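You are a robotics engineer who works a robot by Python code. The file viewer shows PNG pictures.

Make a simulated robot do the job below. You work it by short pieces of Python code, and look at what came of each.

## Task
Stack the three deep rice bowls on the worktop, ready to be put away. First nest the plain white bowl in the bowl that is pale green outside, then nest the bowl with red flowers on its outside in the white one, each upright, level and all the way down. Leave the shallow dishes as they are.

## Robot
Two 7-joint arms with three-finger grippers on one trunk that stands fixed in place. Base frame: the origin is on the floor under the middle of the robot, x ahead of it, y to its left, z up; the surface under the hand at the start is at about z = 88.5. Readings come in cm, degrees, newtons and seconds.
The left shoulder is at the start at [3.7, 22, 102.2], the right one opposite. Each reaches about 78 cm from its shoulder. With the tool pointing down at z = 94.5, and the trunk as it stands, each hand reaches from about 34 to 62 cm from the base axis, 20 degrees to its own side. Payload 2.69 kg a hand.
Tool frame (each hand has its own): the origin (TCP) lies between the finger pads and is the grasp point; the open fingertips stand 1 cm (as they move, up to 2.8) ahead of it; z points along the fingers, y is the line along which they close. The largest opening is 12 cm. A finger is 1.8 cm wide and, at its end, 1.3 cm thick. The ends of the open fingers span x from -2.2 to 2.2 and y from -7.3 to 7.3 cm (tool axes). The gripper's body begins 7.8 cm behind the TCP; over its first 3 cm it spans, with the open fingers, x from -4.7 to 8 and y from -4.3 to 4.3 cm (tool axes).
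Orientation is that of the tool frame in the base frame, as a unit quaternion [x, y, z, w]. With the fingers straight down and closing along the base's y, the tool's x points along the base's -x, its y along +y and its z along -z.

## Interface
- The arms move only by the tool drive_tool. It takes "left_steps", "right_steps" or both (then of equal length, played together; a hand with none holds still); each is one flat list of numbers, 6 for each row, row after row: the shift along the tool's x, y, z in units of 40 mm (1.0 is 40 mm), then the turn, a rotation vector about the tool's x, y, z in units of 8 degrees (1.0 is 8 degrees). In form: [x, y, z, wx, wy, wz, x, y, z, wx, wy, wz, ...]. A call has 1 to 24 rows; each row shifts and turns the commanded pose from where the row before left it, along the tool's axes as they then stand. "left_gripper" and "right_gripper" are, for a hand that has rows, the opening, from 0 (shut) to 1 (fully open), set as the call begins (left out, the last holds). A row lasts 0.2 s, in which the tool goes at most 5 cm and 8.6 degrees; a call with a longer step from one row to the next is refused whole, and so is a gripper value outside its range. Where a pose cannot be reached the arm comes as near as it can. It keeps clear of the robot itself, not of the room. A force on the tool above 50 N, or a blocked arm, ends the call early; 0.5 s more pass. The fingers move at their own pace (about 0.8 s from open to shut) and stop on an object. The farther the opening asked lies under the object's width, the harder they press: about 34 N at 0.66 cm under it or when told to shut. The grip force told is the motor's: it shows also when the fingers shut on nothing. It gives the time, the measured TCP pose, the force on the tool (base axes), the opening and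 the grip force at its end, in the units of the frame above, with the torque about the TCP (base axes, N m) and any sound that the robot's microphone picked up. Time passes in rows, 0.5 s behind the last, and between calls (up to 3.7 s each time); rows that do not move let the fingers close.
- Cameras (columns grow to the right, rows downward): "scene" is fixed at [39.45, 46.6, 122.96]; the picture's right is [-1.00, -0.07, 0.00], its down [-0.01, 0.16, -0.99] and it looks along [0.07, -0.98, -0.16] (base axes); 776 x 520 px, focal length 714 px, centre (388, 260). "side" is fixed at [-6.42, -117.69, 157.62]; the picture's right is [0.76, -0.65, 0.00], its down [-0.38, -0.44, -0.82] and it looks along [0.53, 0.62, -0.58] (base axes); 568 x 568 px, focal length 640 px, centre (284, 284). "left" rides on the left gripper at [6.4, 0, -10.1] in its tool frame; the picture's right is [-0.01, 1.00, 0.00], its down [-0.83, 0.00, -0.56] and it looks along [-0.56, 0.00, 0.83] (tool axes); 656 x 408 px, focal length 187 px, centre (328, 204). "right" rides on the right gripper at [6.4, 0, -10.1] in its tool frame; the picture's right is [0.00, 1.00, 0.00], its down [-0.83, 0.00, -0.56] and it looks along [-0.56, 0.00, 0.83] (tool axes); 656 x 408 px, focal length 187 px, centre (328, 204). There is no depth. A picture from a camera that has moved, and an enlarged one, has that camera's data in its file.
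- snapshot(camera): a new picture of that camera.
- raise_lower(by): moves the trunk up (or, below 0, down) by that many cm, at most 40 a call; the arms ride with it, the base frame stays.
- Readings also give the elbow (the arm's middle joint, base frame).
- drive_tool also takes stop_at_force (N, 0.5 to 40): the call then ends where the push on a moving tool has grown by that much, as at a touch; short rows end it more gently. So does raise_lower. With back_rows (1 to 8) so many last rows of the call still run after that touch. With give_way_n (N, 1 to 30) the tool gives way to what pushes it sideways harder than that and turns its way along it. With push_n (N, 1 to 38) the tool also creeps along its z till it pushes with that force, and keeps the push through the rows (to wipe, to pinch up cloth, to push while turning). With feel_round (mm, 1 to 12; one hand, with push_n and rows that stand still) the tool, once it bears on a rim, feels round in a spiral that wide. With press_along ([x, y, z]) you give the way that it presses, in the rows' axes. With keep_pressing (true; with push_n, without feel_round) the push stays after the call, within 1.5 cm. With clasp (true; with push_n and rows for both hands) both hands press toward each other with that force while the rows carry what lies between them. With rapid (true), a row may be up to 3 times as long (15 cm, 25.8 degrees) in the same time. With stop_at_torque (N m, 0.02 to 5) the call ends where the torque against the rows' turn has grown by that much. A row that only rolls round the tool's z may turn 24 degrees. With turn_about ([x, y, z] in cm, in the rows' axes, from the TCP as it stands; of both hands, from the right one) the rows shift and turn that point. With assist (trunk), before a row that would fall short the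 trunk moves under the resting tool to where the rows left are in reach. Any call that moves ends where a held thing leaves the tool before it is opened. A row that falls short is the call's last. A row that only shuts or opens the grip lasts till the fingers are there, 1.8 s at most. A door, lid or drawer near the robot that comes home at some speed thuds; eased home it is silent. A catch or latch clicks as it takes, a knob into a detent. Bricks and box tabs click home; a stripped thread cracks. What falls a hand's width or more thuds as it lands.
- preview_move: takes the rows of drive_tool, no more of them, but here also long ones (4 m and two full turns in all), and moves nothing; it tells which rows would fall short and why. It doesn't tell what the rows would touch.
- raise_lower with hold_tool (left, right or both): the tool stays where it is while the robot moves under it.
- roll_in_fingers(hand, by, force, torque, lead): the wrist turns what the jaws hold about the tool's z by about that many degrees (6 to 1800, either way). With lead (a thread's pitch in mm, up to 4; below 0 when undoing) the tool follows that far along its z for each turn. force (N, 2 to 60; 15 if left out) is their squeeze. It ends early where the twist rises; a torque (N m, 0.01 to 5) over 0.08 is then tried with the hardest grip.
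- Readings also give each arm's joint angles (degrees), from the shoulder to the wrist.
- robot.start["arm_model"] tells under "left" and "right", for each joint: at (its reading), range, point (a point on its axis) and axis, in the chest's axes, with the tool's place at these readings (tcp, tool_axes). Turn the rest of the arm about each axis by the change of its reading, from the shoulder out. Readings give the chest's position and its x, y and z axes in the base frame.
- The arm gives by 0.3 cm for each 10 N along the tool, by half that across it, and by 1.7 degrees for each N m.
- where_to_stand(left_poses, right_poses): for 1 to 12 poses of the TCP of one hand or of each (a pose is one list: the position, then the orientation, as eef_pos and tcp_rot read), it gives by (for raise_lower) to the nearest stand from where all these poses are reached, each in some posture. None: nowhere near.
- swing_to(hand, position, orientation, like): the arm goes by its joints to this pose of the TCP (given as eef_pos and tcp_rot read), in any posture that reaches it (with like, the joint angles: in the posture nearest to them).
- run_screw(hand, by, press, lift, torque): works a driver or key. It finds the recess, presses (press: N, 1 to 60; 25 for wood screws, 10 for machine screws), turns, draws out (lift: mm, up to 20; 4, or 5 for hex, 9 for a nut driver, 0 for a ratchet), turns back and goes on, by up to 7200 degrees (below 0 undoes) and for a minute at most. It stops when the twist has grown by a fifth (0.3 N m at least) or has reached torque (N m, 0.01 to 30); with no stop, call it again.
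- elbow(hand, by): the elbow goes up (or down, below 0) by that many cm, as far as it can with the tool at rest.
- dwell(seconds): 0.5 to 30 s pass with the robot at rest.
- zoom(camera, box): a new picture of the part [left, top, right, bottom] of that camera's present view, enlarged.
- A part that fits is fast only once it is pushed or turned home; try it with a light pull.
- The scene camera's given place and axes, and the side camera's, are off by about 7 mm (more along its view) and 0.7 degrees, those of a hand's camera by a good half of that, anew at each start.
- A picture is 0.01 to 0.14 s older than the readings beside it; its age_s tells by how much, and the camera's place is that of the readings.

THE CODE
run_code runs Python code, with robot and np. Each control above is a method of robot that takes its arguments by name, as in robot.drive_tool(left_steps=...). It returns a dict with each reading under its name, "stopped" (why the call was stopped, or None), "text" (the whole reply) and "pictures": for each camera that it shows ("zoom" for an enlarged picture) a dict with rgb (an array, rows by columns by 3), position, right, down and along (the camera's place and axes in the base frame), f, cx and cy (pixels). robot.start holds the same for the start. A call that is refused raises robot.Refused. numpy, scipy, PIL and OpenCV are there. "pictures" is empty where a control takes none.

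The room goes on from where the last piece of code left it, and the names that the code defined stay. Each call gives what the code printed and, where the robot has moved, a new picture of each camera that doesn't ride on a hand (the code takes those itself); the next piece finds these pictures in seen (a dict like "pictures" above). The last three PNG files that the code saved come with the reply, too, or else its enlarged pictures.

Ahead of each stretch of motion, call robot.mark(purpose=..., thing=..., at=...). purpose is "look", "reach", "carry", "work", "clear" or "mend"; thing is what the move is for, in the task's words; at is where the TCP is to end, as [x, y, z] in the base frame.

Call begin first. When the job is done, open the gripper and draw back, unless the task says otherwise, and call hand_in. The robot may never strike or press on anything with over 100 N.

Request:
begin()

```text
The code runs in /workdir/runs/start0.
time: 0.0
left_eef_pos: [28.19, -1.46, 116.2]
left_tcp_rot: [-0.001, 1.0, -0.001, 0.001]
left_contact_force: [-0.4, -0.4, 0.8]
left_ft_torque: [0.01, 0.0, 0.0]
left_gripper_width: 12.0
left_gripper_force: 0.1
left_joint angles: [169.6, 4.5, 83.9, 68.8, -32.6, -108.8, 71.3]
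left_elbow: [18.94, 21.35, 127.21]
right_eef_pos: [31.28, -40.32, 118.47]
right_tcp_rot: [-0.001, 1.0, -0.001, 0.0]
right_contact_force: [-0.2, 0.3, -0.2]
right_ft_torque: [-0.04, -0.03, -0.02]
right_gripper_width: 12.02
right_gripper_force: 0.1
right_joint angles: [169.6, -8.9, -80.0, 63.6, 34.9, -114.7, -62.1]
right_elbow: [18.86, -20.24, 127.1]
trunk travel left (down, up): [-38.7, 5.0]
chest position: [1.75, -0.12, 102.94]
chest axes: [[0.9403, 0.0, -0.3403], [0.0, 1.0, 0.0], [0.3403, 0.0, 0.9403]]
at 0 s; pictures: scene, side
```

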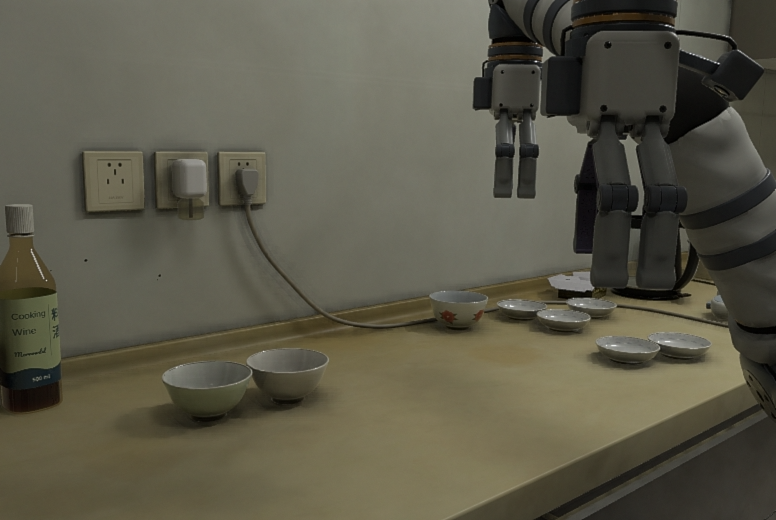

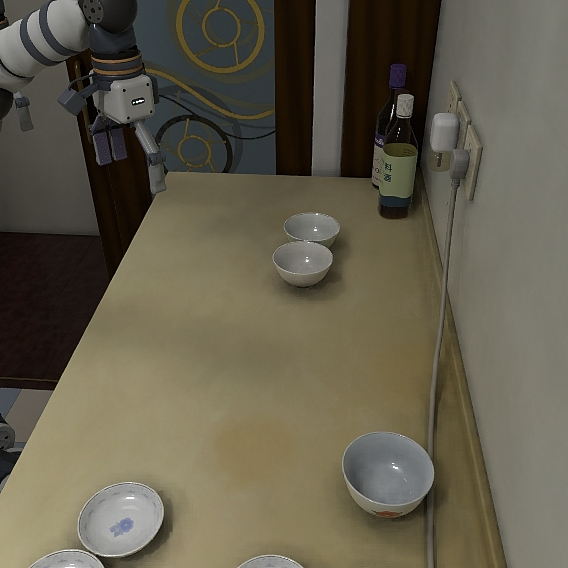

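```python
import numpy as np, cv2
from PIL import Image
print(robot.start.keys())
for k,v in robot.start['pictures'].items():
    print(k,{a:(b if a!='rgb' else b.shape) for a,b in v.items()})
print(robot.start['arm_model'])
z1=robot.zoom(camera='scene',box=[150,320,350,440])
z2=robot.zoom(camera='side',box=[255,195,355,295])
z3=robot.zoom(camera='side',box=[330,415,450,535])
print(z1['text'])
for n,z in (('z1',z1),('z2',z2),('z3',z3)):
    p=z['pictures']['zoom']; Image.fromarray(p['rgb']).save(n+'.png'); print({a:(b if a!='rgb' else b.shape) for a,b in p.items()})
```

```text
dict_keys(['stopped', 'text', 'time', 'left_eef_pos', 'left_tcp_rot', 'left_contact_force', 'left_ft_torque', 'left_gripper_width', 'left_gripper_force', 'left_joint angles', 'left_elbow', 'right_eef_pos', 'right_tcp_rot', 'right_contact_force', 'right_ft_torque', 'right_gripper_width', 'right_gripper_force', 'right_joint angles', 'right_elbow', 'trunk travel left (down, up)', 'chest position', 'chest axes', 'pictures', 'arm_model'])
scene {'position': array([ 39.45,  46.6 , 122.96]), 'right': array([-0.9973, -0.0733,  0.    ]), 'down': array([-0.0121,  0.1641, -0.9864]), 'along': array([ 0.0723, -0.9837, -0.1645]), 'f': 714.3, 'cx': 388.0, 'cy': 260.0, 'age_s': 0.087, 'rgb': (520, 776, 3)}
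right {'position': array([ 24.83, -40.24, 128.74]), 'right': array([-0.0038,  1.    ,  0.0018]), 'down': array([0.8313, 0.0022, 0.5557]), 'along': array([ 0.5557,  0.0035, -0.8313]), 'f': 187.0, 'cx': 328.0, 'cy': 204.0, 'age_s': 0.084, 'rgb': (408, 656, 3)}
left {'position': array([ 21.64,  -1.28, 126.22]), 'right': array([ 3.8e-03,  1.0e+00, -9.0e-04]), 'down': array([ 0.83  , -0.0026,  0.5579]), 'along': array([ 0.5579, -0.0028, -0.83  ]), 'f': 187.0, 'cx': 328.0, 'cy': 204.0, 'age_s': 0.09, 'rgb': (408, 656, 3)}
side {'position': array([  -6.42, -117.69,  157.62]), 'right': array([ 0.7578, -0.6525,  0.    ]), 'down': array([-0.3778, -0.4388, -0.8153]), 'along': array([ 0.532 ,  0.6178, -0.5791]), 'f': 639.8, 'cx': 284.0, 'cy': 284.0, 'age_s': 0.096, 'rgb': (568, 568, 3)}
{'left': {'at': [169.6, 4.53, 83.88, 68.8, -32.57, -108.85, 71.26], 'range': [[-66.0, 170.0], [-23.0, 147.0], [-147.0, 147.0], [2.0, 144.0], [-164.0, 164.0], [-115.0, 115.0], [-172.0, 172.0]], 'point': [[2.0, 15.42, 0.0], [2.0, 22.02, 0.0], [3.57, 22.71, 8.57], [7.58, 21.51, 28.72], [9.45, 15.03, 34.76], [12.67, -1.34, 42.23], [14.54, -1.34, 37.06]], 'axis': [[0.0, -1.0, 0.0], [-0.9836, 0.0, 0.1806], [-0.18, -0.0789, -0.9805], [0.9764, 0.1063, -0.1878], [-0.1761, 0.8955, -0.4086], [-0.8901, -0.3222, -0.3224], [-0.341, 0.0011, 0.9401]], 'slides': [False, False, False, False, False, False, False], 'tcp': [20.18, -1.36, 21.51], 'tool_axes': [[-0.9401, -0.001, -0.341], [-0.0006, 1.0, -0.0014], [0.341, -0.0011, -0.9401]]}, 'right': {'at': [169.6, -8.86, -80.01, 63.59, 34.93, -114.72, -62.13], 'range': [[-66.0, 170.0], [-23.0, 147.0], [-147.0, 147.0], [2.0, 144.0], [-164.0, 164.0], [-115.0, 115.0], [-172.0, 172.0]], 'point': [[2.0, -15.42, 0.0], [2.0, -22.02, 0.0], [3.56, -20.68, 8.49], [7.76, -20.29, 28.63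], [10.17, -25.59, 35.58], [14.86, -40.26, 45.41], [16.73, -40.26, 40.23]], 'axis': [[0.0, -1.0, 0.0], [0.9836, 0.0, -0.1806], [0.1784, 0.154, 0.9718], [0.9638, 0.1713, -0.2041], [0.2567, -0.803, 0.5379], [-0.8313, -0.4673, -0.301], [0.3405, -0.0001, -0.9402]], 'slides': [False, False, False, False, False, False, False], 'tcp': [22.36, -40.27, 24.68], 'tool_axes': [[-0.9402, 0.0001, -0.3405], [0.0001, 1.0, 0.0], [0.3405, -0.0001, -0.9402]]}}
3.88 times; it has an f, cx and cy of its own
{'position': array([ 39.45,  46.6 , 122.96]), 'right': array([-0.9973, -0.0733,  0.    ]), 'down': array([-0.0121,  0.1641, -0.9864]), 'along': array([ 0.0723, -0.9837, -0.1645]), 'f': 2771.7, 'cx': 923.4, 'cy': -205.6, 'age_s': 0.087, 'rgb': (520, 776, 3)}
{'position': array([  -6.42, -117.69,  157.62]), 'right': array([ 0.7578, -0.6525,  0.    ]), 'down': array([-0.3778, -0.4388, -0.8153]), 'along': array([ 0.532 ,  0.6178, -0.5791]), 'f': 3634.0, 'cx': 164.7, 'cy': 505.5, 'age_s': 0.096, 'rgb': (568, 568, 3)}
{'position': array([  -6.42, -117.69,  157.62]), 'right': array([ 0.7578, -0.6525,  0.    ]), 'down': array([-0.3778, -0.4388, -0.8153]), 'along': array([ 0.532 ,  0.6178, -0.5791]), 'f': 3028.4, 'cx': -217.7, 'cy': -620.1, 'age_s': 0.096, 'rgb': (568, 568, 3)}
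at 0 s; pictures: z1.png, z2.png, z3.png
```

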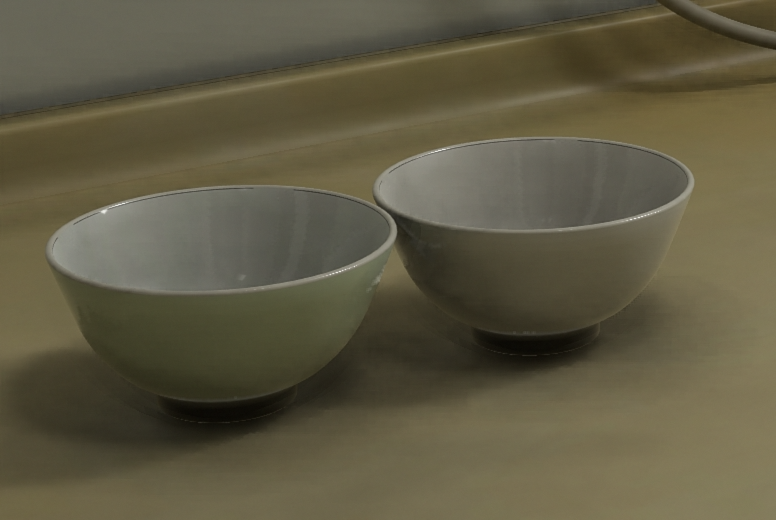

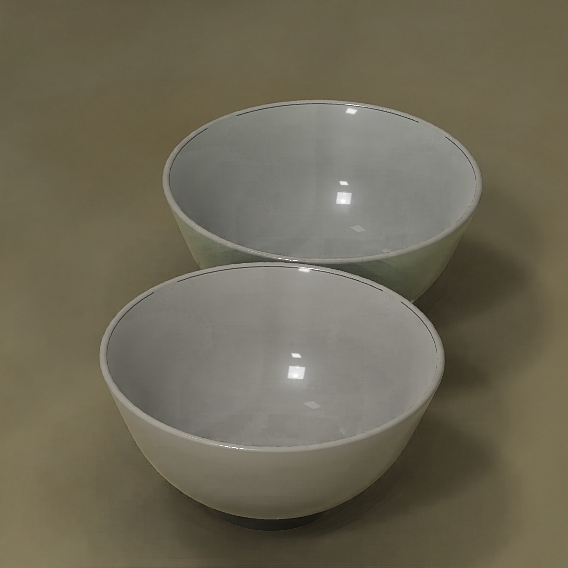

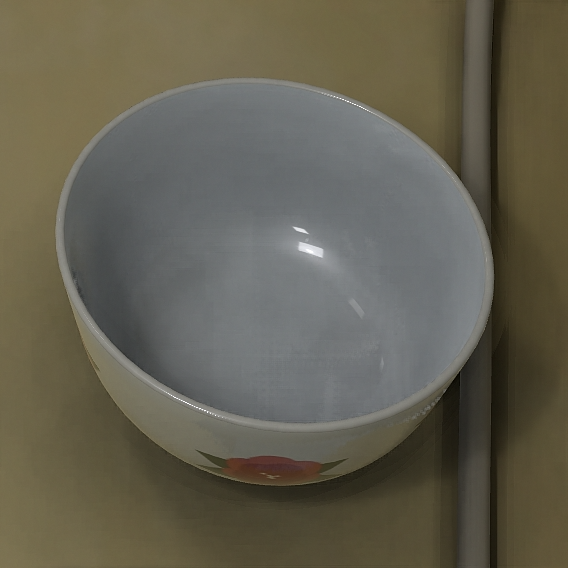

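```python
z4=robot.zoom(camera='scene',box=[400,270,520,350])
Image.fromarray(z4['pictures']['zoom']['rgb']).save('z4.png')
for h in ('left','right'):
    p=robot.snapshot(camera=h)['pictures'][h]
    globals()['s0_'+h]=p
    Image.fromarray(p['rgb']).resize((1312,816),Image.LANCZOS).save(h+'.png')
```

```text
at 0 s; pictures: z4.png, left.png, right.png
```

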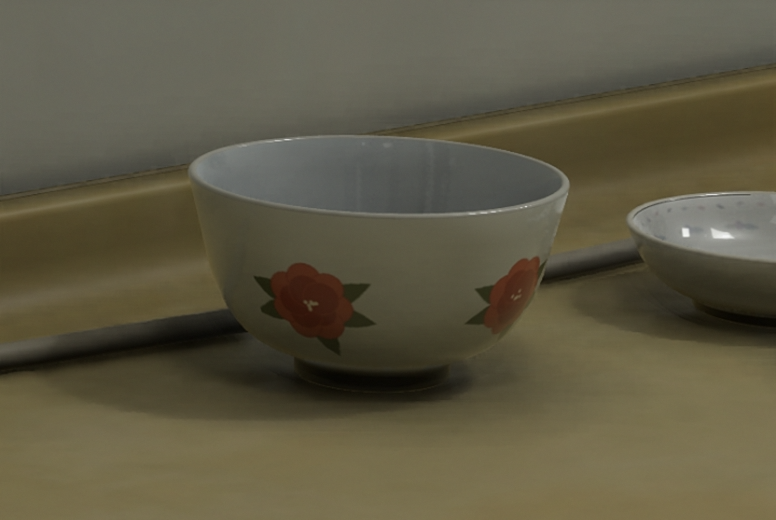

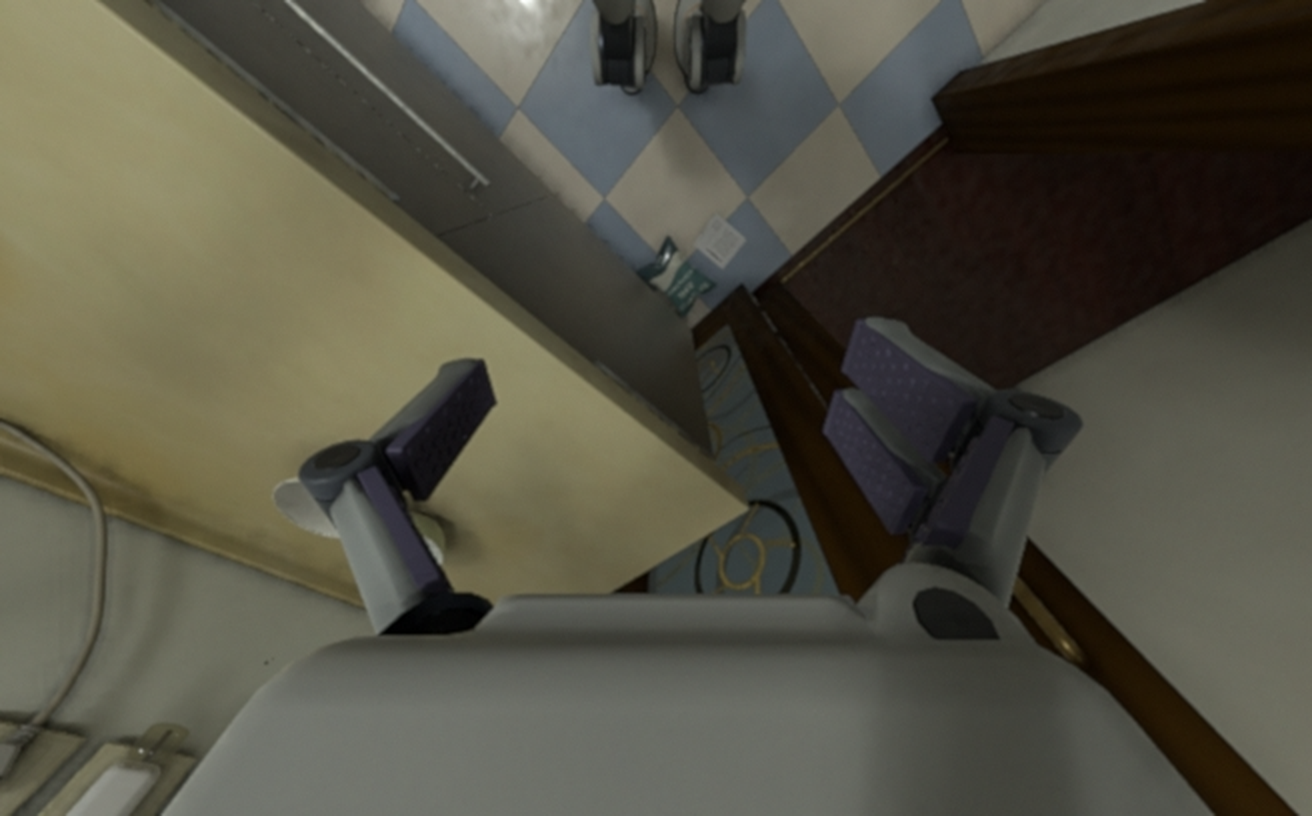

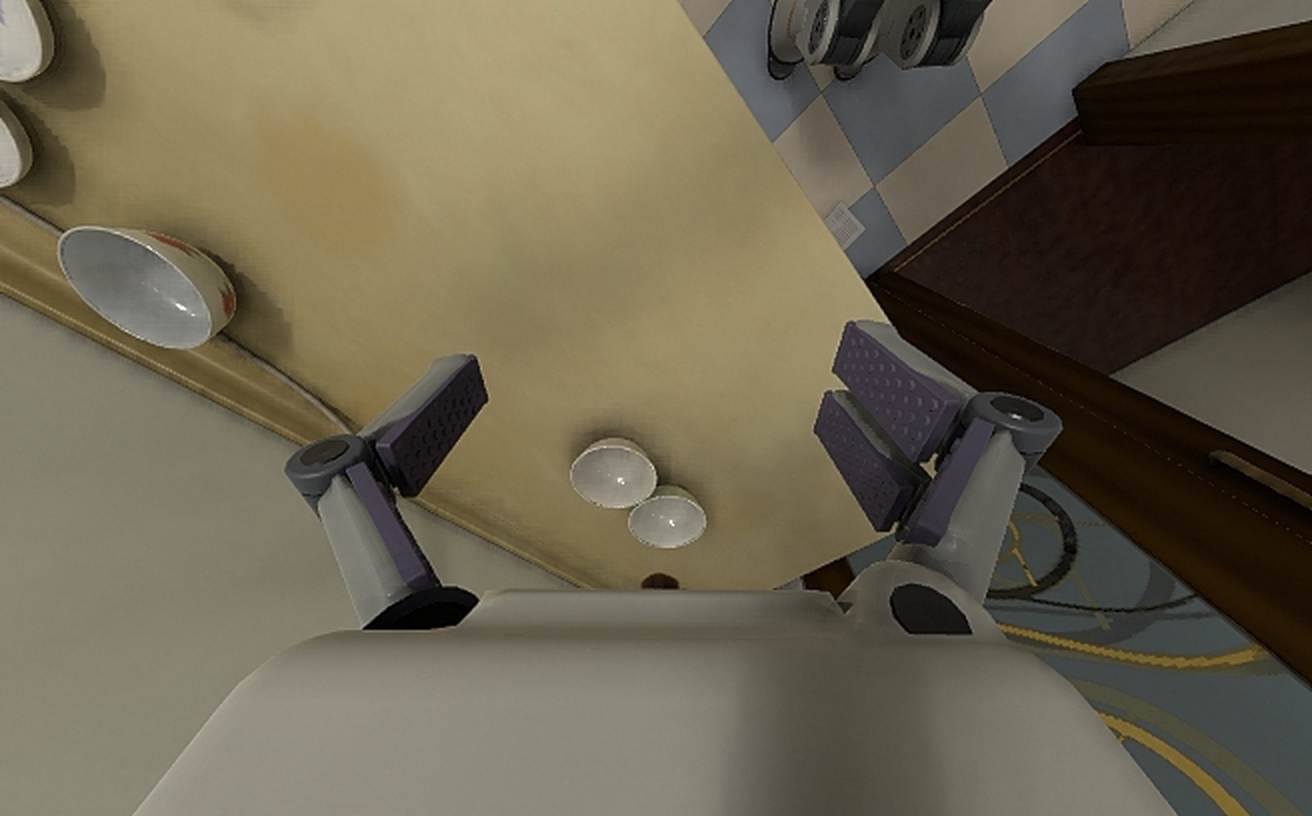

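```python
from scipy.optimize import least_squares
from scipy.spatial.transform import Rotation as Rot
from scipy import ndimage as ndi
def proj(c,P):
    d=np.atleast_2d(P)-c['position']
    z=d@c['along']
    return np.stack([c['cx']+c['f']*(d@c['right'])/z, c['cy']+c['f']*(d@c['down'])/z],1)
def ray(c,u,v):
    d=c['along']+c['right']*(u-c['cx'])/c['f']+c['down']*(v-c['cy'])/c['f']
    return d/np.linalg.norm(d)
def onz(c,u,v,z):
    d=ray(c,u,v); return c['position']+d*(z-c['position'][2])/d[2]
th=np.linspace(0,2*np.pi,720,endpoint=False)
def circ(p,n=None):
    return np.stack([p[0]+p[3]*np.cos(th),p[1]+p[3]*np.sin(th),p[2]+0*th],1)
Z1,Z2,Z3,Z4=[z['pictures']['zoom'] for z in (z1,z2,z3,z4)]
def ext(c,p):
    q=proj(c,circ(p)); return np.array([q[:,0].min(),q[:,0].max(),q[:,1].min(),q[:,1].max()])
obs={'green':[(Z1,[46,397.5,185,294]),(Z2,[163,482,99,264])],
     'white':[(Z1,[373,694,137,234]),(Z2,[99,445,262,452])],
     'flower':[(Z4,[188,570,135,218]),(Z3,[56,494,78,432])]}
B={}
for k,o in obs.items():
    r=least_squares(lambda p:np.concatenate([(ext(c,p)-np.array(e))/c['f']*100 for c,e in o]),[55,-45,94,5.5])
    B[k]=r.x; print(k,r.x.round(2),r.fun.round(2))
    for c,e in o:
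        r1=least_squares(lambda p:(ext(c,[p[0],p[1],r.x[2],p[2]])-np.array(e)),r.x[[0,1,3]]); print('   ',r1.x.round(2),r1.fun.round(1))
zr=robot.zoom(camera='right',box=[270,200,370,290])['pictures']['zoom']
Image.fromarray(zr['rgb']).save('zr.png')
zr2=robot.zoom(camera='right',box=[15,100,135,190])['pictures']['zoom']
Image.fromarray(zr2['rgb']).save('zr2.png')
for k in B: print(k,ext(zr if k!='flower' else zr2,B[k]).round(1))
print(zr['rgb'].shape,zr2['rgb'].shape)
```

```text
green [ 68.73 -38.59  93.86   5.55] [-0.07 -0.1  -0.1  -0.09 -0.13 -0.06  0.18  0.13]
    [ 68.56 -38.33   5.55] [ 0.1 -0.1 -0.5  0.4]
    [ 69.08 -38.39   5.55] [-0.7  0.7  1.5 -1.4]
white [ 60.   -45.57  93.74   5.56] [-0.15 -0.14 -0.13 -0.16 -0.15 -0.15  0.21  0.19]
    [ 59.76 -45.13   5.53] [-0.1  0.1  0.3 -0.3]
    [ 60.42 -45.36   5.58] [-0.3  0.3  0.6 -0.5]
flower [ 36.29 -87.35  93.9    5.61] [-0.35 -0.35 -0.2  -0.24 -0.17 -0.18  0.17  0.16]
    [ 35.84 -85.97   5.55] [-0.1  0.1  0.5 -0.5]
    [ 36.51 -87.34   5.62] [-0.2  0.2  0.3 -0.3]
green [298.6 475.3 228.7 344.2]
white [170.2 364.8 114.1 254.1]
flower [158.1 497.6  85.3 354.6]
(408, 656, 3) (408, 656, 3)
at 0 s; pictures: zr.png, zr2.png
```

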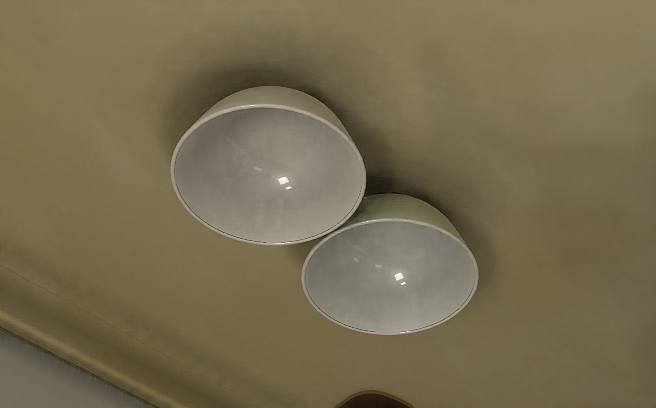

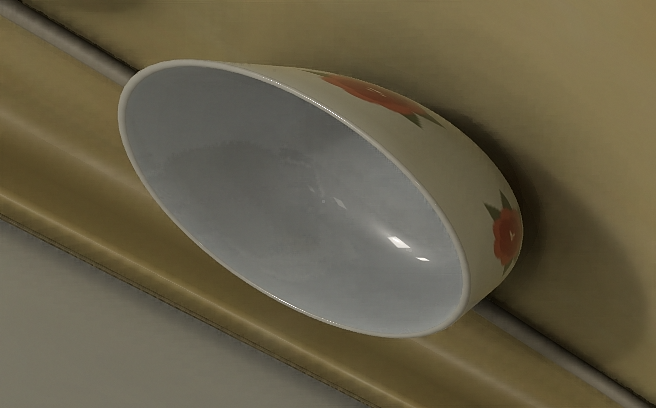

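```python
def adj(c,d):
    R=Rot.from_rotvec(np.radians(d[3:6])).as_matrix()
    c2=dict(c); c2['position']=c['position']+d[:3]
    for k in('right','down','along'): c2[k]=R@c[k]
    return c2
O=[('green','scene',Z1,[46,397.5,185,294]),('green','side',Z2,[163,482,99,264]),('green','right',zr,[301.5,479,218,335]),
('white','scene',Z1,[373,694,137,234]),('white','side',Z2,[99,445,262,452]),('white','right',zr,[171,366.5,104,245]),
('flower','scene',Z4,[188,570,135,218]),('flower','side',Z3,[56,494,78,432]),('flower','right',zr2,[118,469,60,338])]
F=[('green',Z1,[158,297,423]),('white',Z1,[472,600,357]),('flower',Z4,[294,449,392])]
names=['green','white','flower']; cams=['scene','side','right']
def unpack(x):
    b={n:x[4*i:4*i+4] for i,n in enumerate(names)}
    d={n:x[12+6*i:18+6*i] for i,n in enumerate(cams)}
    return b,d,x[30],dict(zip(names,x[31:34]))
def res(x):
    b,d,zt,rf=unpack(x); r=[]
    for n,cn,c,e in O: r+=list((ext(adj(c,d[cn]),b[n])-np.array(e))/1.5)
    for n,c,e in F:
        q=ext(adj(c,d['scene']),[b[n][0],b[n][1],zt,rf[n]]); r+=list((q[[0,1,3]]-np.array(e))/2.5)
    for cn in cams:
        s=0.55 if cn=='right' else 1
        r+=list(d[cn][:3]/(0.5*s))+list(d[cn][3:]/(0.45*s))
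    r.append((zt-88.5)/0.4)
    return np.array(r)
x0=np.concatenate([B[n] for n in names]+[np.zeros(18),[88.5,2.2,2.2,2.2]])
s=least_squares(res,x0); b,d,zt,rf=unpack(s.x)
cov=np.linalg.inv(s.jac.T@s.jac); sd=np.sqrt(np.diag(cov))
print({k:v.round(2) for k,v in b.items()},zt,rf); print({k:v.round(2) for k,v in d.items()}); print(s.fun.round(1)); print(sd[:12].round(2))
# room outline
sc=adj(robot.start['pictures']['scene'],d['scene']); si=adj(robot.start['pictures']['side'],d['side'])
print('front edge',[onz(si,u,v,zt).round(1) for u,v in[(0,490),(80,335),(165,175)]])
print('back',[onz(si,u,v,zt).round(1) for u,v in[(480,560),(440,350),(415,180)]])
print('dishes',[onz(si,u,v,zt+2.5).round(1) for u,v in[(121,517)]],[onz(sc,u,v,zt+2.5).round(1) for u,v in[(521,304),(563,315),(591,302),(628,344),(680,340)]])
print('bottle',onz(si,395,210,zt), onz(sc,33,402,zt))
```

```text
{'green': array([ 68.08, -38.32,  93.89,   5.53]), 'white': array([ 59.37, -45.38,  93.87,   5.54]), 'flower': array([ 35.51, -87.35,  94.34,   5.58])} 88.3749294057083 {'green': np.float64(2.2110895073397163), 'white': np.float64(2.2302321939921907), 'flower': np.float64(2.2895044410322063)}
{'scene': array([-0.1 , -0.17,  0.07, -0.24,  0.92,  0.11]), 'side': array([-0.29,  0.07,  0.17,  0.03,  0.29,  0.13]), 'right': array([ 0.12,  0.03, -0.01,  0.06, -0.13,  0.01])}
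[ 0.  -0.   0.2  0.2 -0.4  0.5  0.6 -0.9 -0.  -0.1  0.2  0.1 -0.3  0.3
  0.3 -0.4  0.2 -0.4  0.4 -0.3 -0.3  0.1 -0.4  0.2  0.3 -0.5  0.7 -0.8
 -0.1  0.1  0.   0.1 -0.1  0.3 -0.2  0.4  0.3  0.2  0.3 -0.2 -0.2 -0.2
  0.1  0.1 -0.1 -0.2 -0.3  0.1 -0.5  2.   0.2 -0.6  0.1  0.3  0.1  0.6
  0.3  0.4  0.1 -0.   0.3 -0.5  0.  -0.3]
[0.32 0.28 0.24 0.03 0.3  0.27 0.24 0.03 0.3  0.32 0.24 0.03]
front edge [array([ -1.1, -54.4,  88.4]), array([ 20.8, -32.4,  88.4]), array([64.2, 10.4, 88.4])]
back [array([  37.6, -100.5,   88.4]), array([ 63.4, -74.3,  88.4]), array([108.2, -31.6,  88.4])]
dishes [array([  8.2, -69.9,  90.9])] [array([ 22.4, -98.5,  90.9]), array([ 15.3, -89.9,  90.9]), array([   7.4, -102.6,   90.9]), array([  7.8, -70.6,  90.9]), array([ -1.7, -74.4,  90.9])]
bottle [ 93.34848396 -38.35130471  88.37492941] [ 92.53358133 -40.24269505  88.37492941]
at 0 s; pictures: none, as the robot has not moved
```

```python
Bw={k:v.copy() for k,v in b.items()}; D=d; ZT=zt
def zoom(cam,box,name=None):
    p=robot.zoom(camera=cam,box=[int(round(v)) for v in box])['pictures']['zoom']
    if name: Image.fromarray(p['rgb']).save(name)
    return p
def bright(im,g=1.6):
    return np.clip(im.astype(float)*g,0,255).astype(np.uint8)
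zw=zoom('scene',[225,332,355,419]); zf=zoom('scene',[394,267,524,354])
def grid(p,c0,name):
    c=adj(p,D['scene']); im=cv2.resize(bright(p['rgb']),None,fx=2,fy=2,interpolation=cv2.INTER_CUBIC)
    v=c0[:2]-c['position'][:2]; v/=np.linalg.norm(v); t=np.array([v[1],-v[0]])
    for r in np.arange(-6,6.1,1):
        q=proj(c,np.array([[*(c0[:2]+t*r),ZT+z] for z in (0,6)]))*2
        cv2.line(im,tuple(q[0].round().astype(int)),tuple(q[1].round().astype(int)),(0,255,255),1)
    for z in np.arange(0,6.1,1):
        q=proj(c,np.array([[*(c0[:2]+t*r),ZT+z] for r in (-6,6)]))*2
        cv2.line(im,tuple(q[0].round().astype(int)),tuple(q[1].round().astype(int)),(0,255,255),1)
    Image.fromarray(im).save(name)
grid(zw,Bw['white'],'gw.png'); grid(zf,Bw['flower'],'gf.png')
zg=zoom('scene',[430,50,600,210]); Image.fromarray(bright(zg['rgb'])).save('zg.png')
```

```text
at 0 s; pictures: gw.png, gf.png, zg.png
```

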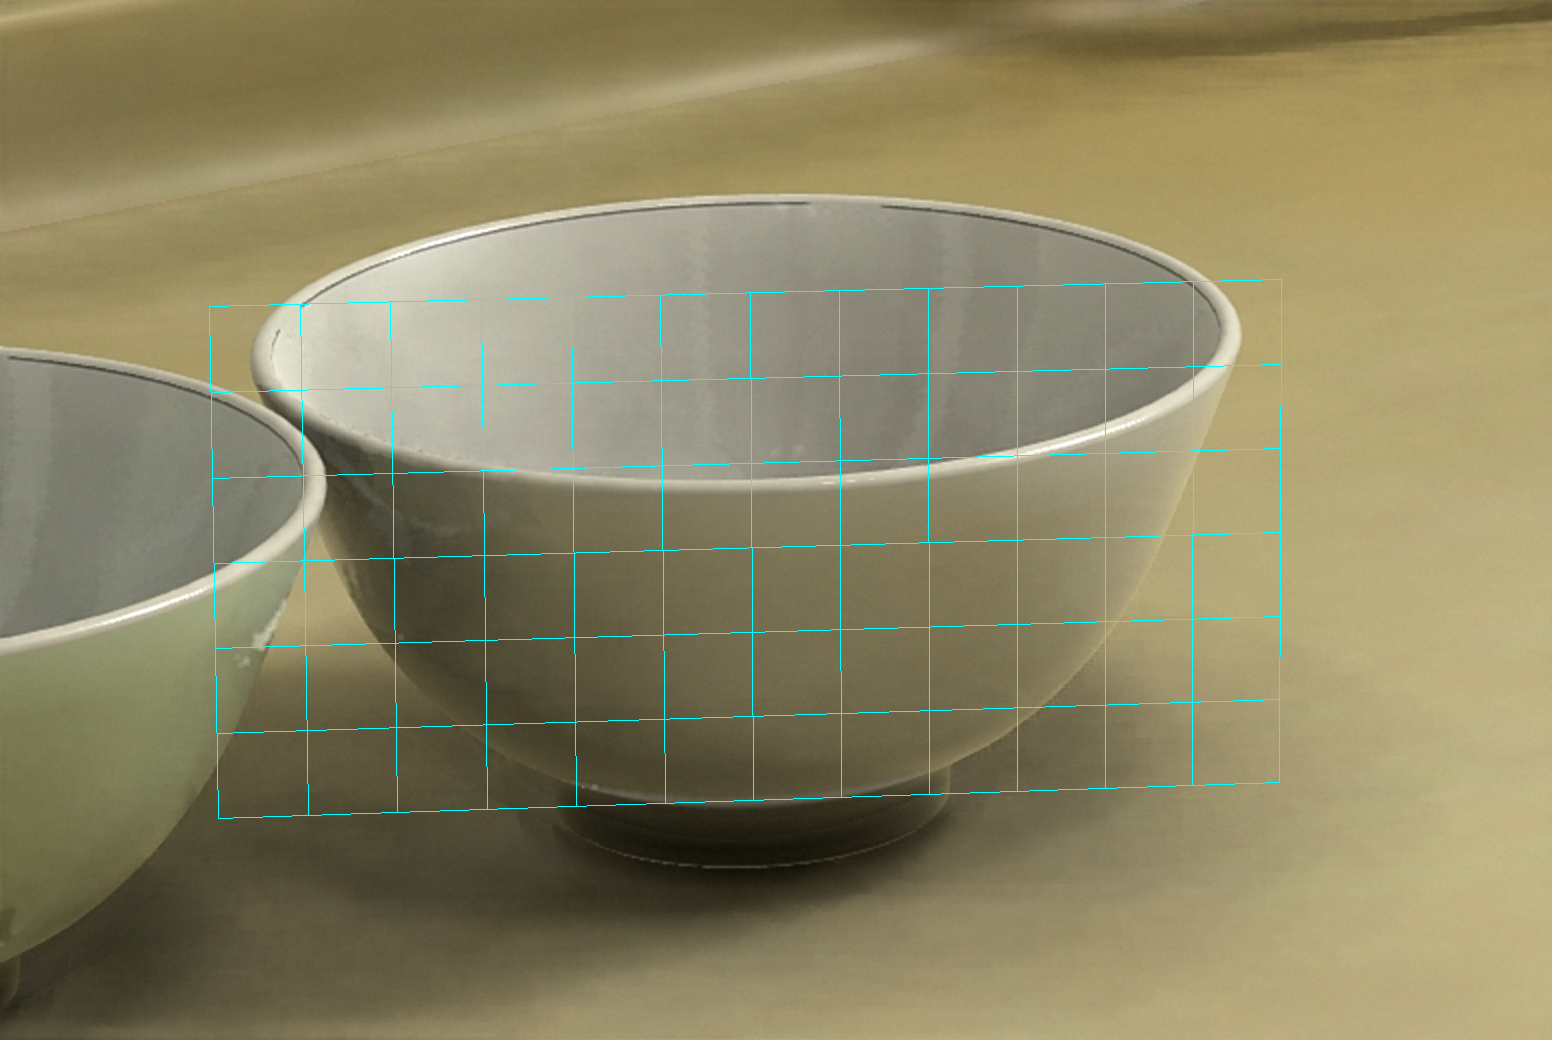

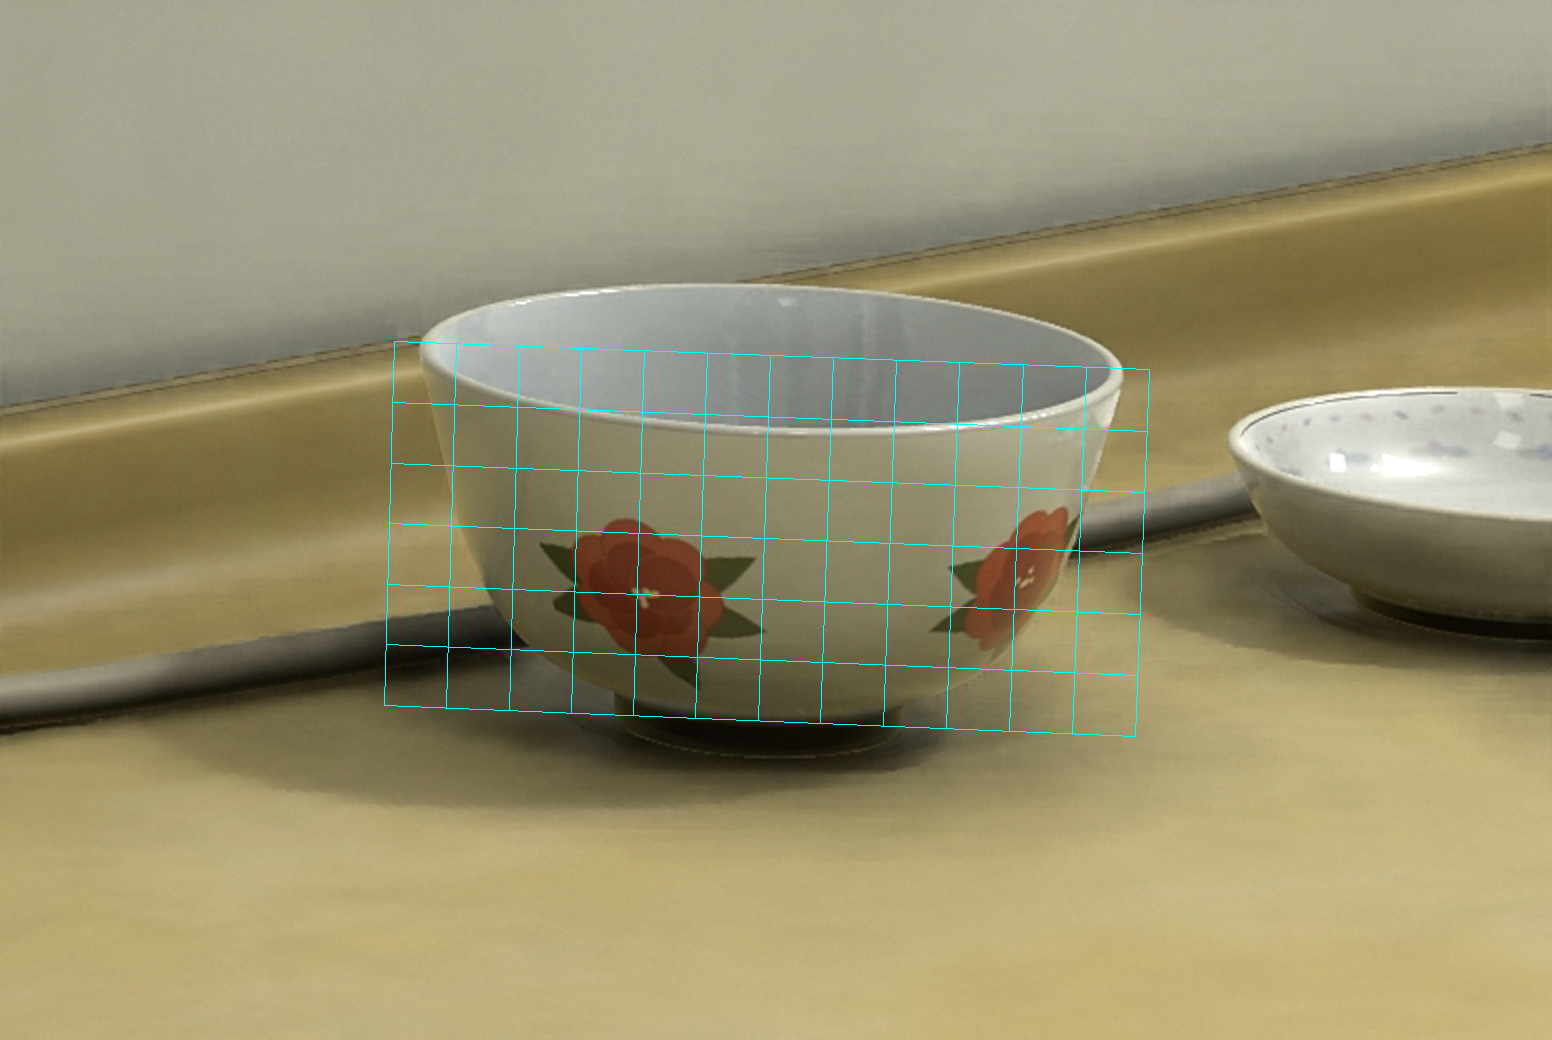

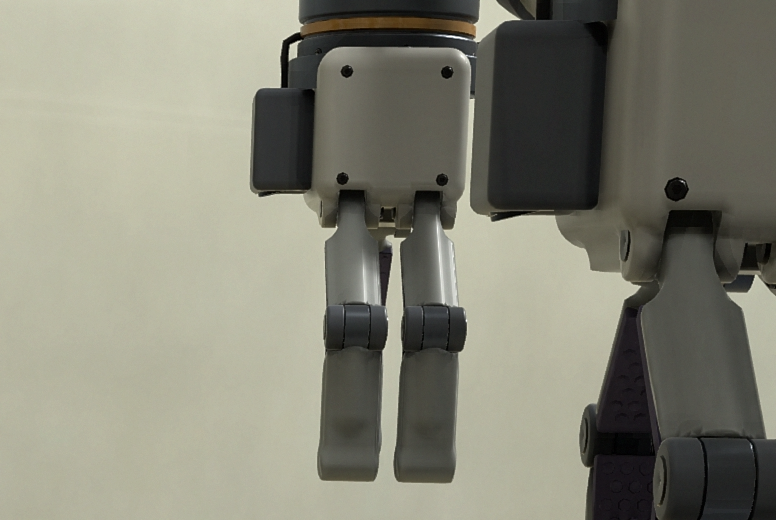

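```python
AM=robot.start['arm_model']['right']
def fk(q,chest_p,chest_R):
    R=np.eye(3); t=np.zeros(3); pts=[]
    for i in range(7):
        a=np.array(AM['axis'][i]); a=a/np.linalg.norm(a); p=np.array(AM['point'][i])
        pts.append(chest_p+chest_R@(R@p+t))
        Ri=Rot.from_rotvec(a*np.radians(q[i]-AM['at'][i])).as_matrix()
        t=t+R@(p-Ri@p); R=R@Ri
    return chest_p+chest_R@(R@np.array(AM['tcp'])+t), chest_R@R@np.array(AM['tool_axes']).T, np.array(pts)
CP=np.array(robot.start['chest position']); CR=np.array(robot.start['chest axes']).T
print(fk(AM['at'],CP,CR))
def gR(az,tilt,s=1):
    u=np.array([np.cos(np.radians(az)),np.sin(np.radians(az)),0]); up=np.array([0,0,1.]); a=np.radians(tilt)
    z=-up*np.cos(a)+u*np.sin(a); y=s*(u*np.cos(a)+up*np.sin(a))
    return np.stack([np.cross(y,z),y,z],1),u
def gpose(c,az,tilt,s=1,back=1.5,rr=5.2):
    R,u=gR(az,tilt,s)
    return np.array(c[:3])-u*rr-R[:,2]*back,R
def pl(p,R): return [float(v) for v in list(p)+list(Rot.from_matrix(R).as_quat())]
G=Bw['green'];W=Bw['white'];Fl=Bw['flower']
for s_ in (1,-1):
  for az in (-35,-15,0):
    ps=[gpose(W,az,20,s_),gpose(G+[0,0,1.1,0],az,20,s_),gpose(G+[0,0,8,0],az,20,s_)]
    r=robot.where_to_stand(right_poses=[pl(*p) for p in ps]); print('white',s_,az,r['text'])
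  for az in (-80,-64,-50):
    ps=[gpose(Fl,az,13,s_),gpose(Fl+[0,0,5,0],az,13,s_)]
    r=robot.where_to_stand(right_poses=[pl(*p) for p in ps]); print('flower',s_,az,r['text'])
  for az in (-15,):
    ps=[gpose(G+[0,0,3,0],az,13,s_),gpose(G+[0,0,9,0],az,13,s_)]
    r=robot.where_to_stand(right_poses=[pl(*p) for p in ps]); print('flower place',s_,az,r['text'])
```

```text
(array([ 31.173712, -40.39    , 118.537496]), array([[-9.9994221e-01,  9.4030000e-05,  2.2209000e-04],
       [ 1.0000000e-04,  1.0000000e+00, -1.0000000e-04],
       [-2.2209000e-04, -3.4030000e-05, -9.9994221e-01]]), array([[  3.6306  , -15.54    , 102.2594  ],
       [  3.6306  , -22.14    , 102.2594  ],
       [  7.986615, -20.8     , 109.711679],
       [ 18.789517, -20.41    , 127.220061],
       [ 23.420725, -25.71    , 132.935023],
       [ 31.175881, -40.38    , 140.582165],
       [ 31.171488, -40.38    , 135.07505 ]]))
white 1 -35 by: None
white 1 -15 by: None
white 1 0 by: None
flower 1 -80 by: None
flower 1 -64 by: None
flower 1 -50 by: None
flower place 1 -15 by: None
white -1 -35 by: None
white -1 -15 by: None
white -1 0 by: None
flower -1 -80 by: None
flower -1 -64 by: None
flower -1 -50 by: None
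flower place -1 -15 by: None
at 0 s; pictures: scene, side
```

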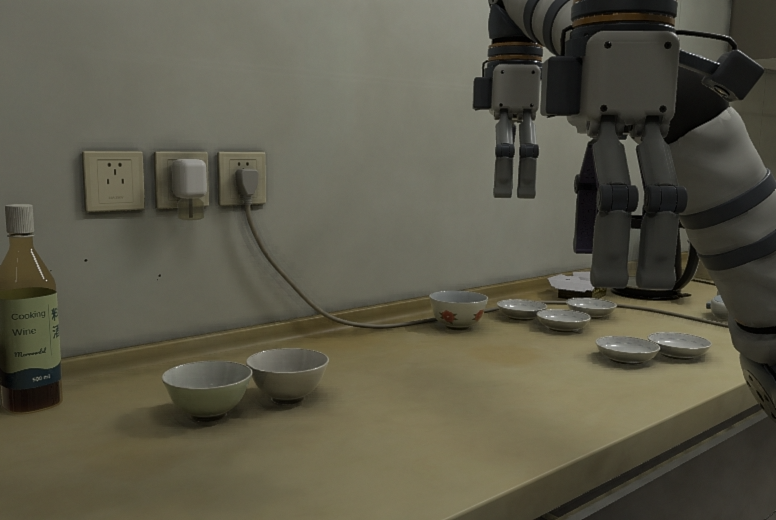

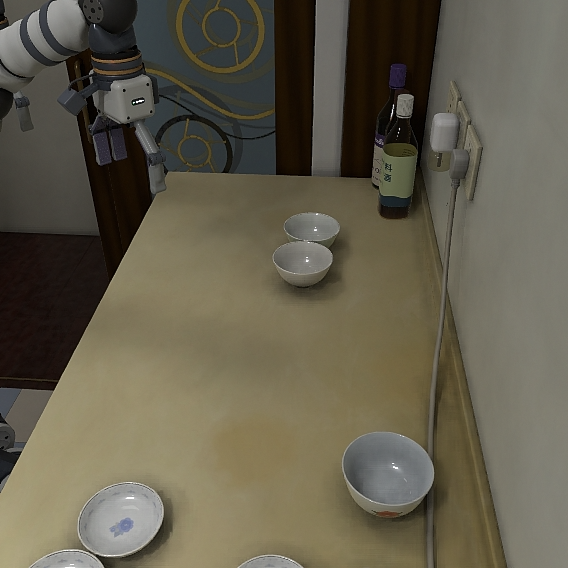

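```python
rng=np.array(AM['range'])
def ik(p,R,q0,cp=CP,cr=CR):
    def f(q):
        pp,RR,_=fk(q,cp,cr)
        return np.concatenate([pp-p,Rot.from_matrix(RR@R.T).as_rotvec()*30,(q-q0)*0.0005])
    s=least_squares(f,np.clip(q0,rng[:,0]+.1,rng[:,1]-.1),bounds=(rng[:,0],rng[:,1]))
    return s.x,np.linalg.norm(s.fun[:3]),np.degrees(np.linalg.norm(s.fun[3:6])/30)
q=np.array(AM['at']); 
for e in (2,10,20,30):
    q[3]=e; pts=fk(q,CP,CR)[2]; print(e,np.linalg.norm(pts[5]-pts[1]))
sh=fk(AM['at'],CP,CR)[2][1]
for name,c,azs in (('white',W,(-23,)),('green',G+[0,0,1.1,0],(-14,)),('green hi',G+[0,0,7,0],(-14,)),('flower',Fl,(-64,))):
    for az in azs:
        for tilt in (13,20,30,40,50):
            p,R=gpose(c,az,tilt); w=p-R[:,2]*22.05
            r=robot.where_to_stand(right_poses=[pl(p,R)])
            print(name,az,tilt,p.round(1),'wrist dist',np.linalg.norm(w-sh).round(1),r['text'])
```

```text
2 56.090735135110044
10 56.281581572307374
20 56.135179139458934
30 55.56224043047585
white -23 13 [ 54.3 -43.2  95.3] wrist dist 52.0 by: 0.0
white -23 20 [ 54.1 -43.1  95.3] wrist dist 49.1 by: 0.0
white -23 30 [ 53.9 -43.1  95.2] wrist dist 45.0 by: 0.0
white -23 40 [ 53.7 -43.   95. ] wrist dist 41.2 by: 0.0
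white -23 50 [ 53.5 -42.9  94.8] wrist dist 37.8 by: 0.0
green -14 13 [ 62.7 -37.   96.4] wrist dist 58.1 by: None
green -14 20 [ 62.5 -36.9  96.4] wrist dist 55.2 by: None
green -14 30 [ 62.3 -36.9  96.3] wrist dist 51.2 by: 0.0
green -14 40 [ 62.1 -36.8  96.1] wrist dist 47.4 by: 0.0
green -14 50 [ 61.9 -36.8  96. ] wrist dist 43.9 by: 0.0
green hi -14 13 [ 62.7 -37.  102.3] wrist dist 60.0 by: None
green hi -14 20 [ 62.5 -36.9 102.3] wrist dist 57.1 by: None
green hi -14 30 [ 62.3 -36.9 102.2] wrist dist 53.0 by: 0.0
green hi -14 40 [ 62.1 -36.8 102. ] wrist dist 49.0 by: 0.0
green hi -14 50 [ 61.9 -36.8 101.9] wrist dist 45.3 by: 0.0
flower -64 13 [ 33.1 -82.4  95.8] wrist dist 63.9 by: None
flower -64 20 [ 33.  -82.2  95.8] wrist dist 61.0 by: None
flower -64 30 [ 32.9 -82.   95.6] wrist dist 57.0 by: None
flower -64 40 [ 32.8 -81.8  95.5] wrist dist 53.2 by: 0.0
flower -64 50 [ 32.7 -81.6  95.3] wrist dist 49.9 by: 0.0
at 0 s; pictures: scene, side
```

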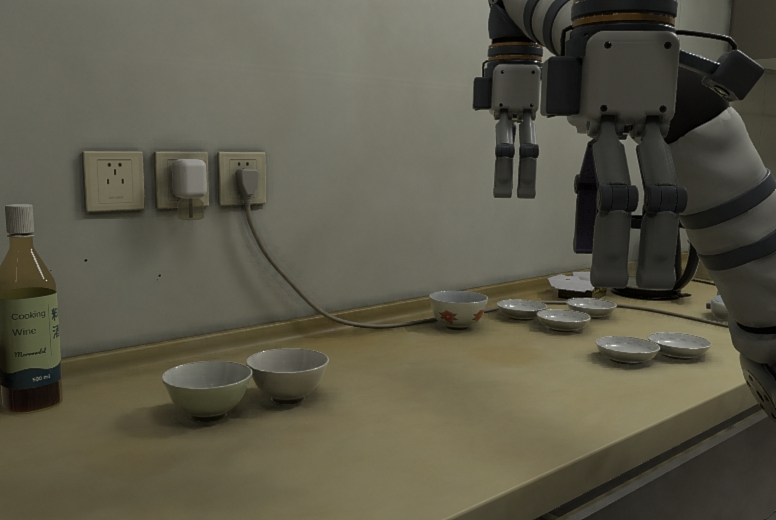

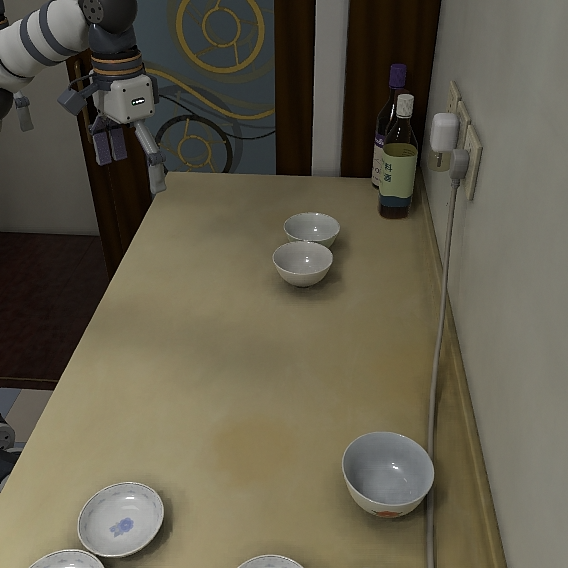

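```python
def rows_between(p0,R0,p1,R1,n):
    rows=[]; rv=Rot.from_matrix(R0.T@R1).as_rotvec(); Rp=R0; pp=p0
    for i in range(1,n+1):
        Rn=R0@Rot.from_rotvec(rv*i/n).as_matrix(); pn=p0+(p1-p0)*i/n
        rows+=list(Rp.T@(pn-pp)/4)+list(np.degrees(Rot.from_matrix(Rp.T@Rn).as_rotvec())/8); Rp=Rn; pp=pn
    return [float(v) for v in rows]
P0=np.array(robot.start['right_eef_pos']); R0=Rot.from_quat(robot.start['right_tcp_rot']).as_matrix()
for tilt in (26,24,22,20,18,16):
    p,R=gpose(G+[0,0,1.1,0],-14,tilt); w=p-R[:,2]*22.05
    print(tilt,np.linalg.norm(w-sh).round(1),robot.where_to_stand(right_poses=[pl(p,R)])['text'])
    print('   ',robot.preview_move(right_steps=rows_between(P0,R0,p,R,14))['text'])
R,u=gR(-14,60)
for hz in (130,117,102,85,70):
    out=[]
    for dist in (44,48,50,52,53,54,55,56,58,60,64):
        w=np.array([*(sh[:2]+u[:2]*dist),hz]); out.append((dist,robot.where_to_stand(right_poses=[pl(w+R[:,2]*22.05,R)])['text'][4:]))
    print(hz,out)
```

```text
26 52.8 by: 0.0
    every row is in reach
24 53.6 by: None
    every row is in reach
22 54.4 by: None
    every row is in reach
20 55.2 by: None
    every row is in reach
18 56.1 by: None
    every row is in reach
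16 56.9 by: None
    right hand would fall short: row 14 (row 14: the arm is stretched; short by 0.9 cm and 2.0 degrees; no clear posture reaches the last pose from here; it does with the tool turned by [-4.0, -15.0, 0.0] degrees about the base axes; with assist the robot looks for a place from which the rows are in reach)
130 [(44, '0.0'), (48, 'None'), (50, 'None'), (52, 'None'), (53, 'None'), (54, 'None'), (55, 'None'), (56, 'None'), (58, 'None'), (60, 'None'), (64, 'None')]
117 [(44, '0.0'), (48, '0.0'), (50, '0.0'), (52, 'None'), (53, 'None'), (54, 'None'), (55, 'None'), (56, 'None'), (58, 'None'), (60, 'None'), (64, 'None')]
102 [(44, '0.0'), (48, '-10.0'), (50, '-10.0'), (52, '-10.0'), (53, '-10.0'), (54, '-10.0'), (55, 'None'), (56, 'None'), (58, 'None'), (60, 'None'), (64, 'None')]
85 [(44, '-10.0'), (48, '-20.0'), (50, '-30.0'), (52, '-30.0'), (53, '-30.0'), (54, '-30.0'), (55, '-30.0'), (56, '-30.0'), (58, '-30.0'), (60, 'None'), (64, 'None')]
70 [(44, '-20.0'), (48, '-20.0'), (50, '-30.0'), (52, '-30.0'), (53, '-30.0'), (54, '-30.0'), (55, '-30.0'), (56, '-30.0'), (58, '-30.0'), (60, '-30.0'), (64, 'None')]
at 0 s; pictures: scene, side
```

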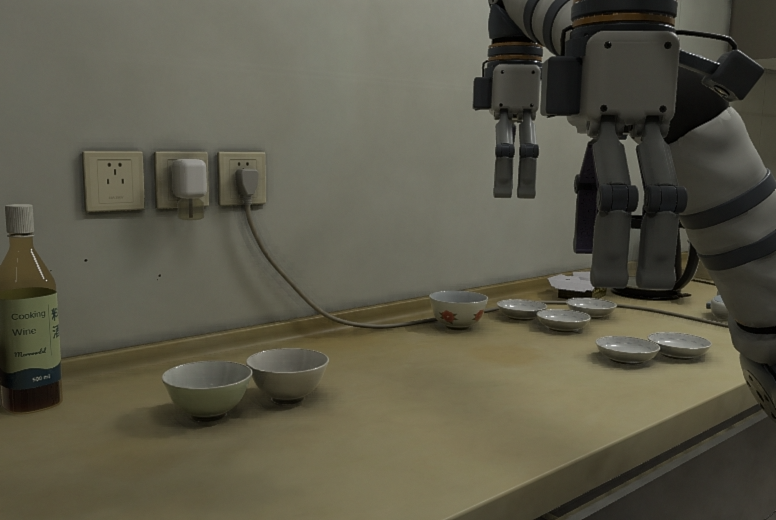

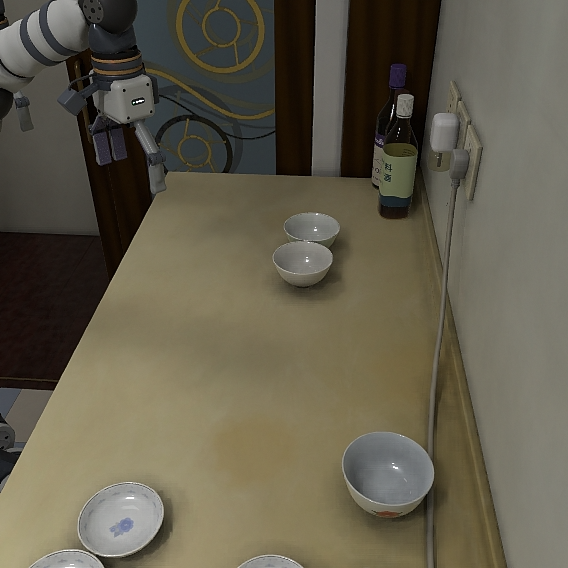

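```python
from scipy.spatial.transform import Slerp
state={'r':robot.start}
def cur():
    r=state['r']; return np.array(r['right_eef_pos'],float),Rot.from_quat(r['right_tcp_rot']).as_matrix()
def torows(poses,start=None):
    pp,Rp=start if start is not None else cur(); rows=[]; mx=[0,0]
    for pn,Rn in poses:
        a=Rp.T@(pn-pp); w=np.degrees(Rot.from_matrix(Rp.T@Rn).as_rotvec())
        mx=[max(mx[0],np.linalg.norm(a)),max(mx[1],np.linalg.norm(w))]
        rows+=list(a/4)+list(w/8); pp,Rp=pn,Rn
    print('rows',len(poses),'max step',np.round(mx,2))
    return [float(v) for v in rows]
def bez(P,t):
    P=[np.array(p,float) for p in P]
    while len(P)>1: P=[(1-t)*a+t*b for a,b in zip(P[:-1],P[1:])]
    return P[0]
def ease(n,k=3):
    v=np.array([min(1,(i+1)/k,(n-i)/k) for i in range(n)]); return np.cumsum(v)/v.sum()
def path(P,Ra,Rb,n,k=3):
    sl=Slerp([0,1],Rot.from_matrix([Ra,Rb]))
    return [(bez(P,t),sl(min(t,1)).as_matrix()) for t in ease(n,k)]
def drive(rows,**kw):
    r=robot.drive_tool(right_steps=rows,**kw); state['r']=r
    print('stopped:',r['stopped']); print('\n'.join(l for l in r['text'].split('\n') if not l.startswith('left_')))
    return r
AZ=-14
Rg,u=gR(AZ,21)
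pg=np.array([W[0],W[1],W[2]])-u*5.17-Rg[:,2]*1.5
pre=pg-Rg[:,2]*4.5
p0,R0=cur()
rows=torows(path([p0,p0+[9,-1.5,-2],pre-Rg[:,2]*7,pre],R0,Rg,18))
pv=robot.preview_move(right_steps=rows); print(pv['text'],pg,pre)
if 'every row' in pv['text']:
    robot.mark(purpose='reach',thing='plain white bowl',at=[float(v) for v in pg])
    r=drive(rows,right_gripper=0.25)
    h1=robot.snapshot(camera='right')['pictures']['right']
    Image.fromarray(h1['rgb']).resize((1312,816),Image.LANCZOS).save('right.png')
```

```text
rows 18 max step [2.01 6.6 ]
every row is in reach [ 53.83535565 -43.99907347  95.26946189] [ 52.27060264 -43.60893672  99.47057381]
stopped: None
time: 4.2
right_eef_pos: [52.21, -43.55, 99.53]
right_tcp_rot: [0.777, 0.603, 0.112, 0.141]
right_contact_force: [-0.6, 0.2, -0.7]
right_ft_torque: [-0.01, -0.01, 0.0]
right_gripper_width: 2.93
right_gripper_force: 0.1
right_joint angles: [139.6, -9.7, -80.2, 71.2, 76.2, -81.2, 43.5]
right_elbow: [29.15, -20.14, 116.09]
right joints allow a turn about the tool's z of: [130.0, -220.0]
trunk travel left (down, up): [-38.7, 5.0]
chest position: [1.75, -0.12, 102.92]
chest axes: [[0.9401, 0.0, -0.3408], [0.0, 1.0, 0.0], [0.3408, 0.0, 0.9401]]
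at 4 s; pictures: scene, side, right.png
```

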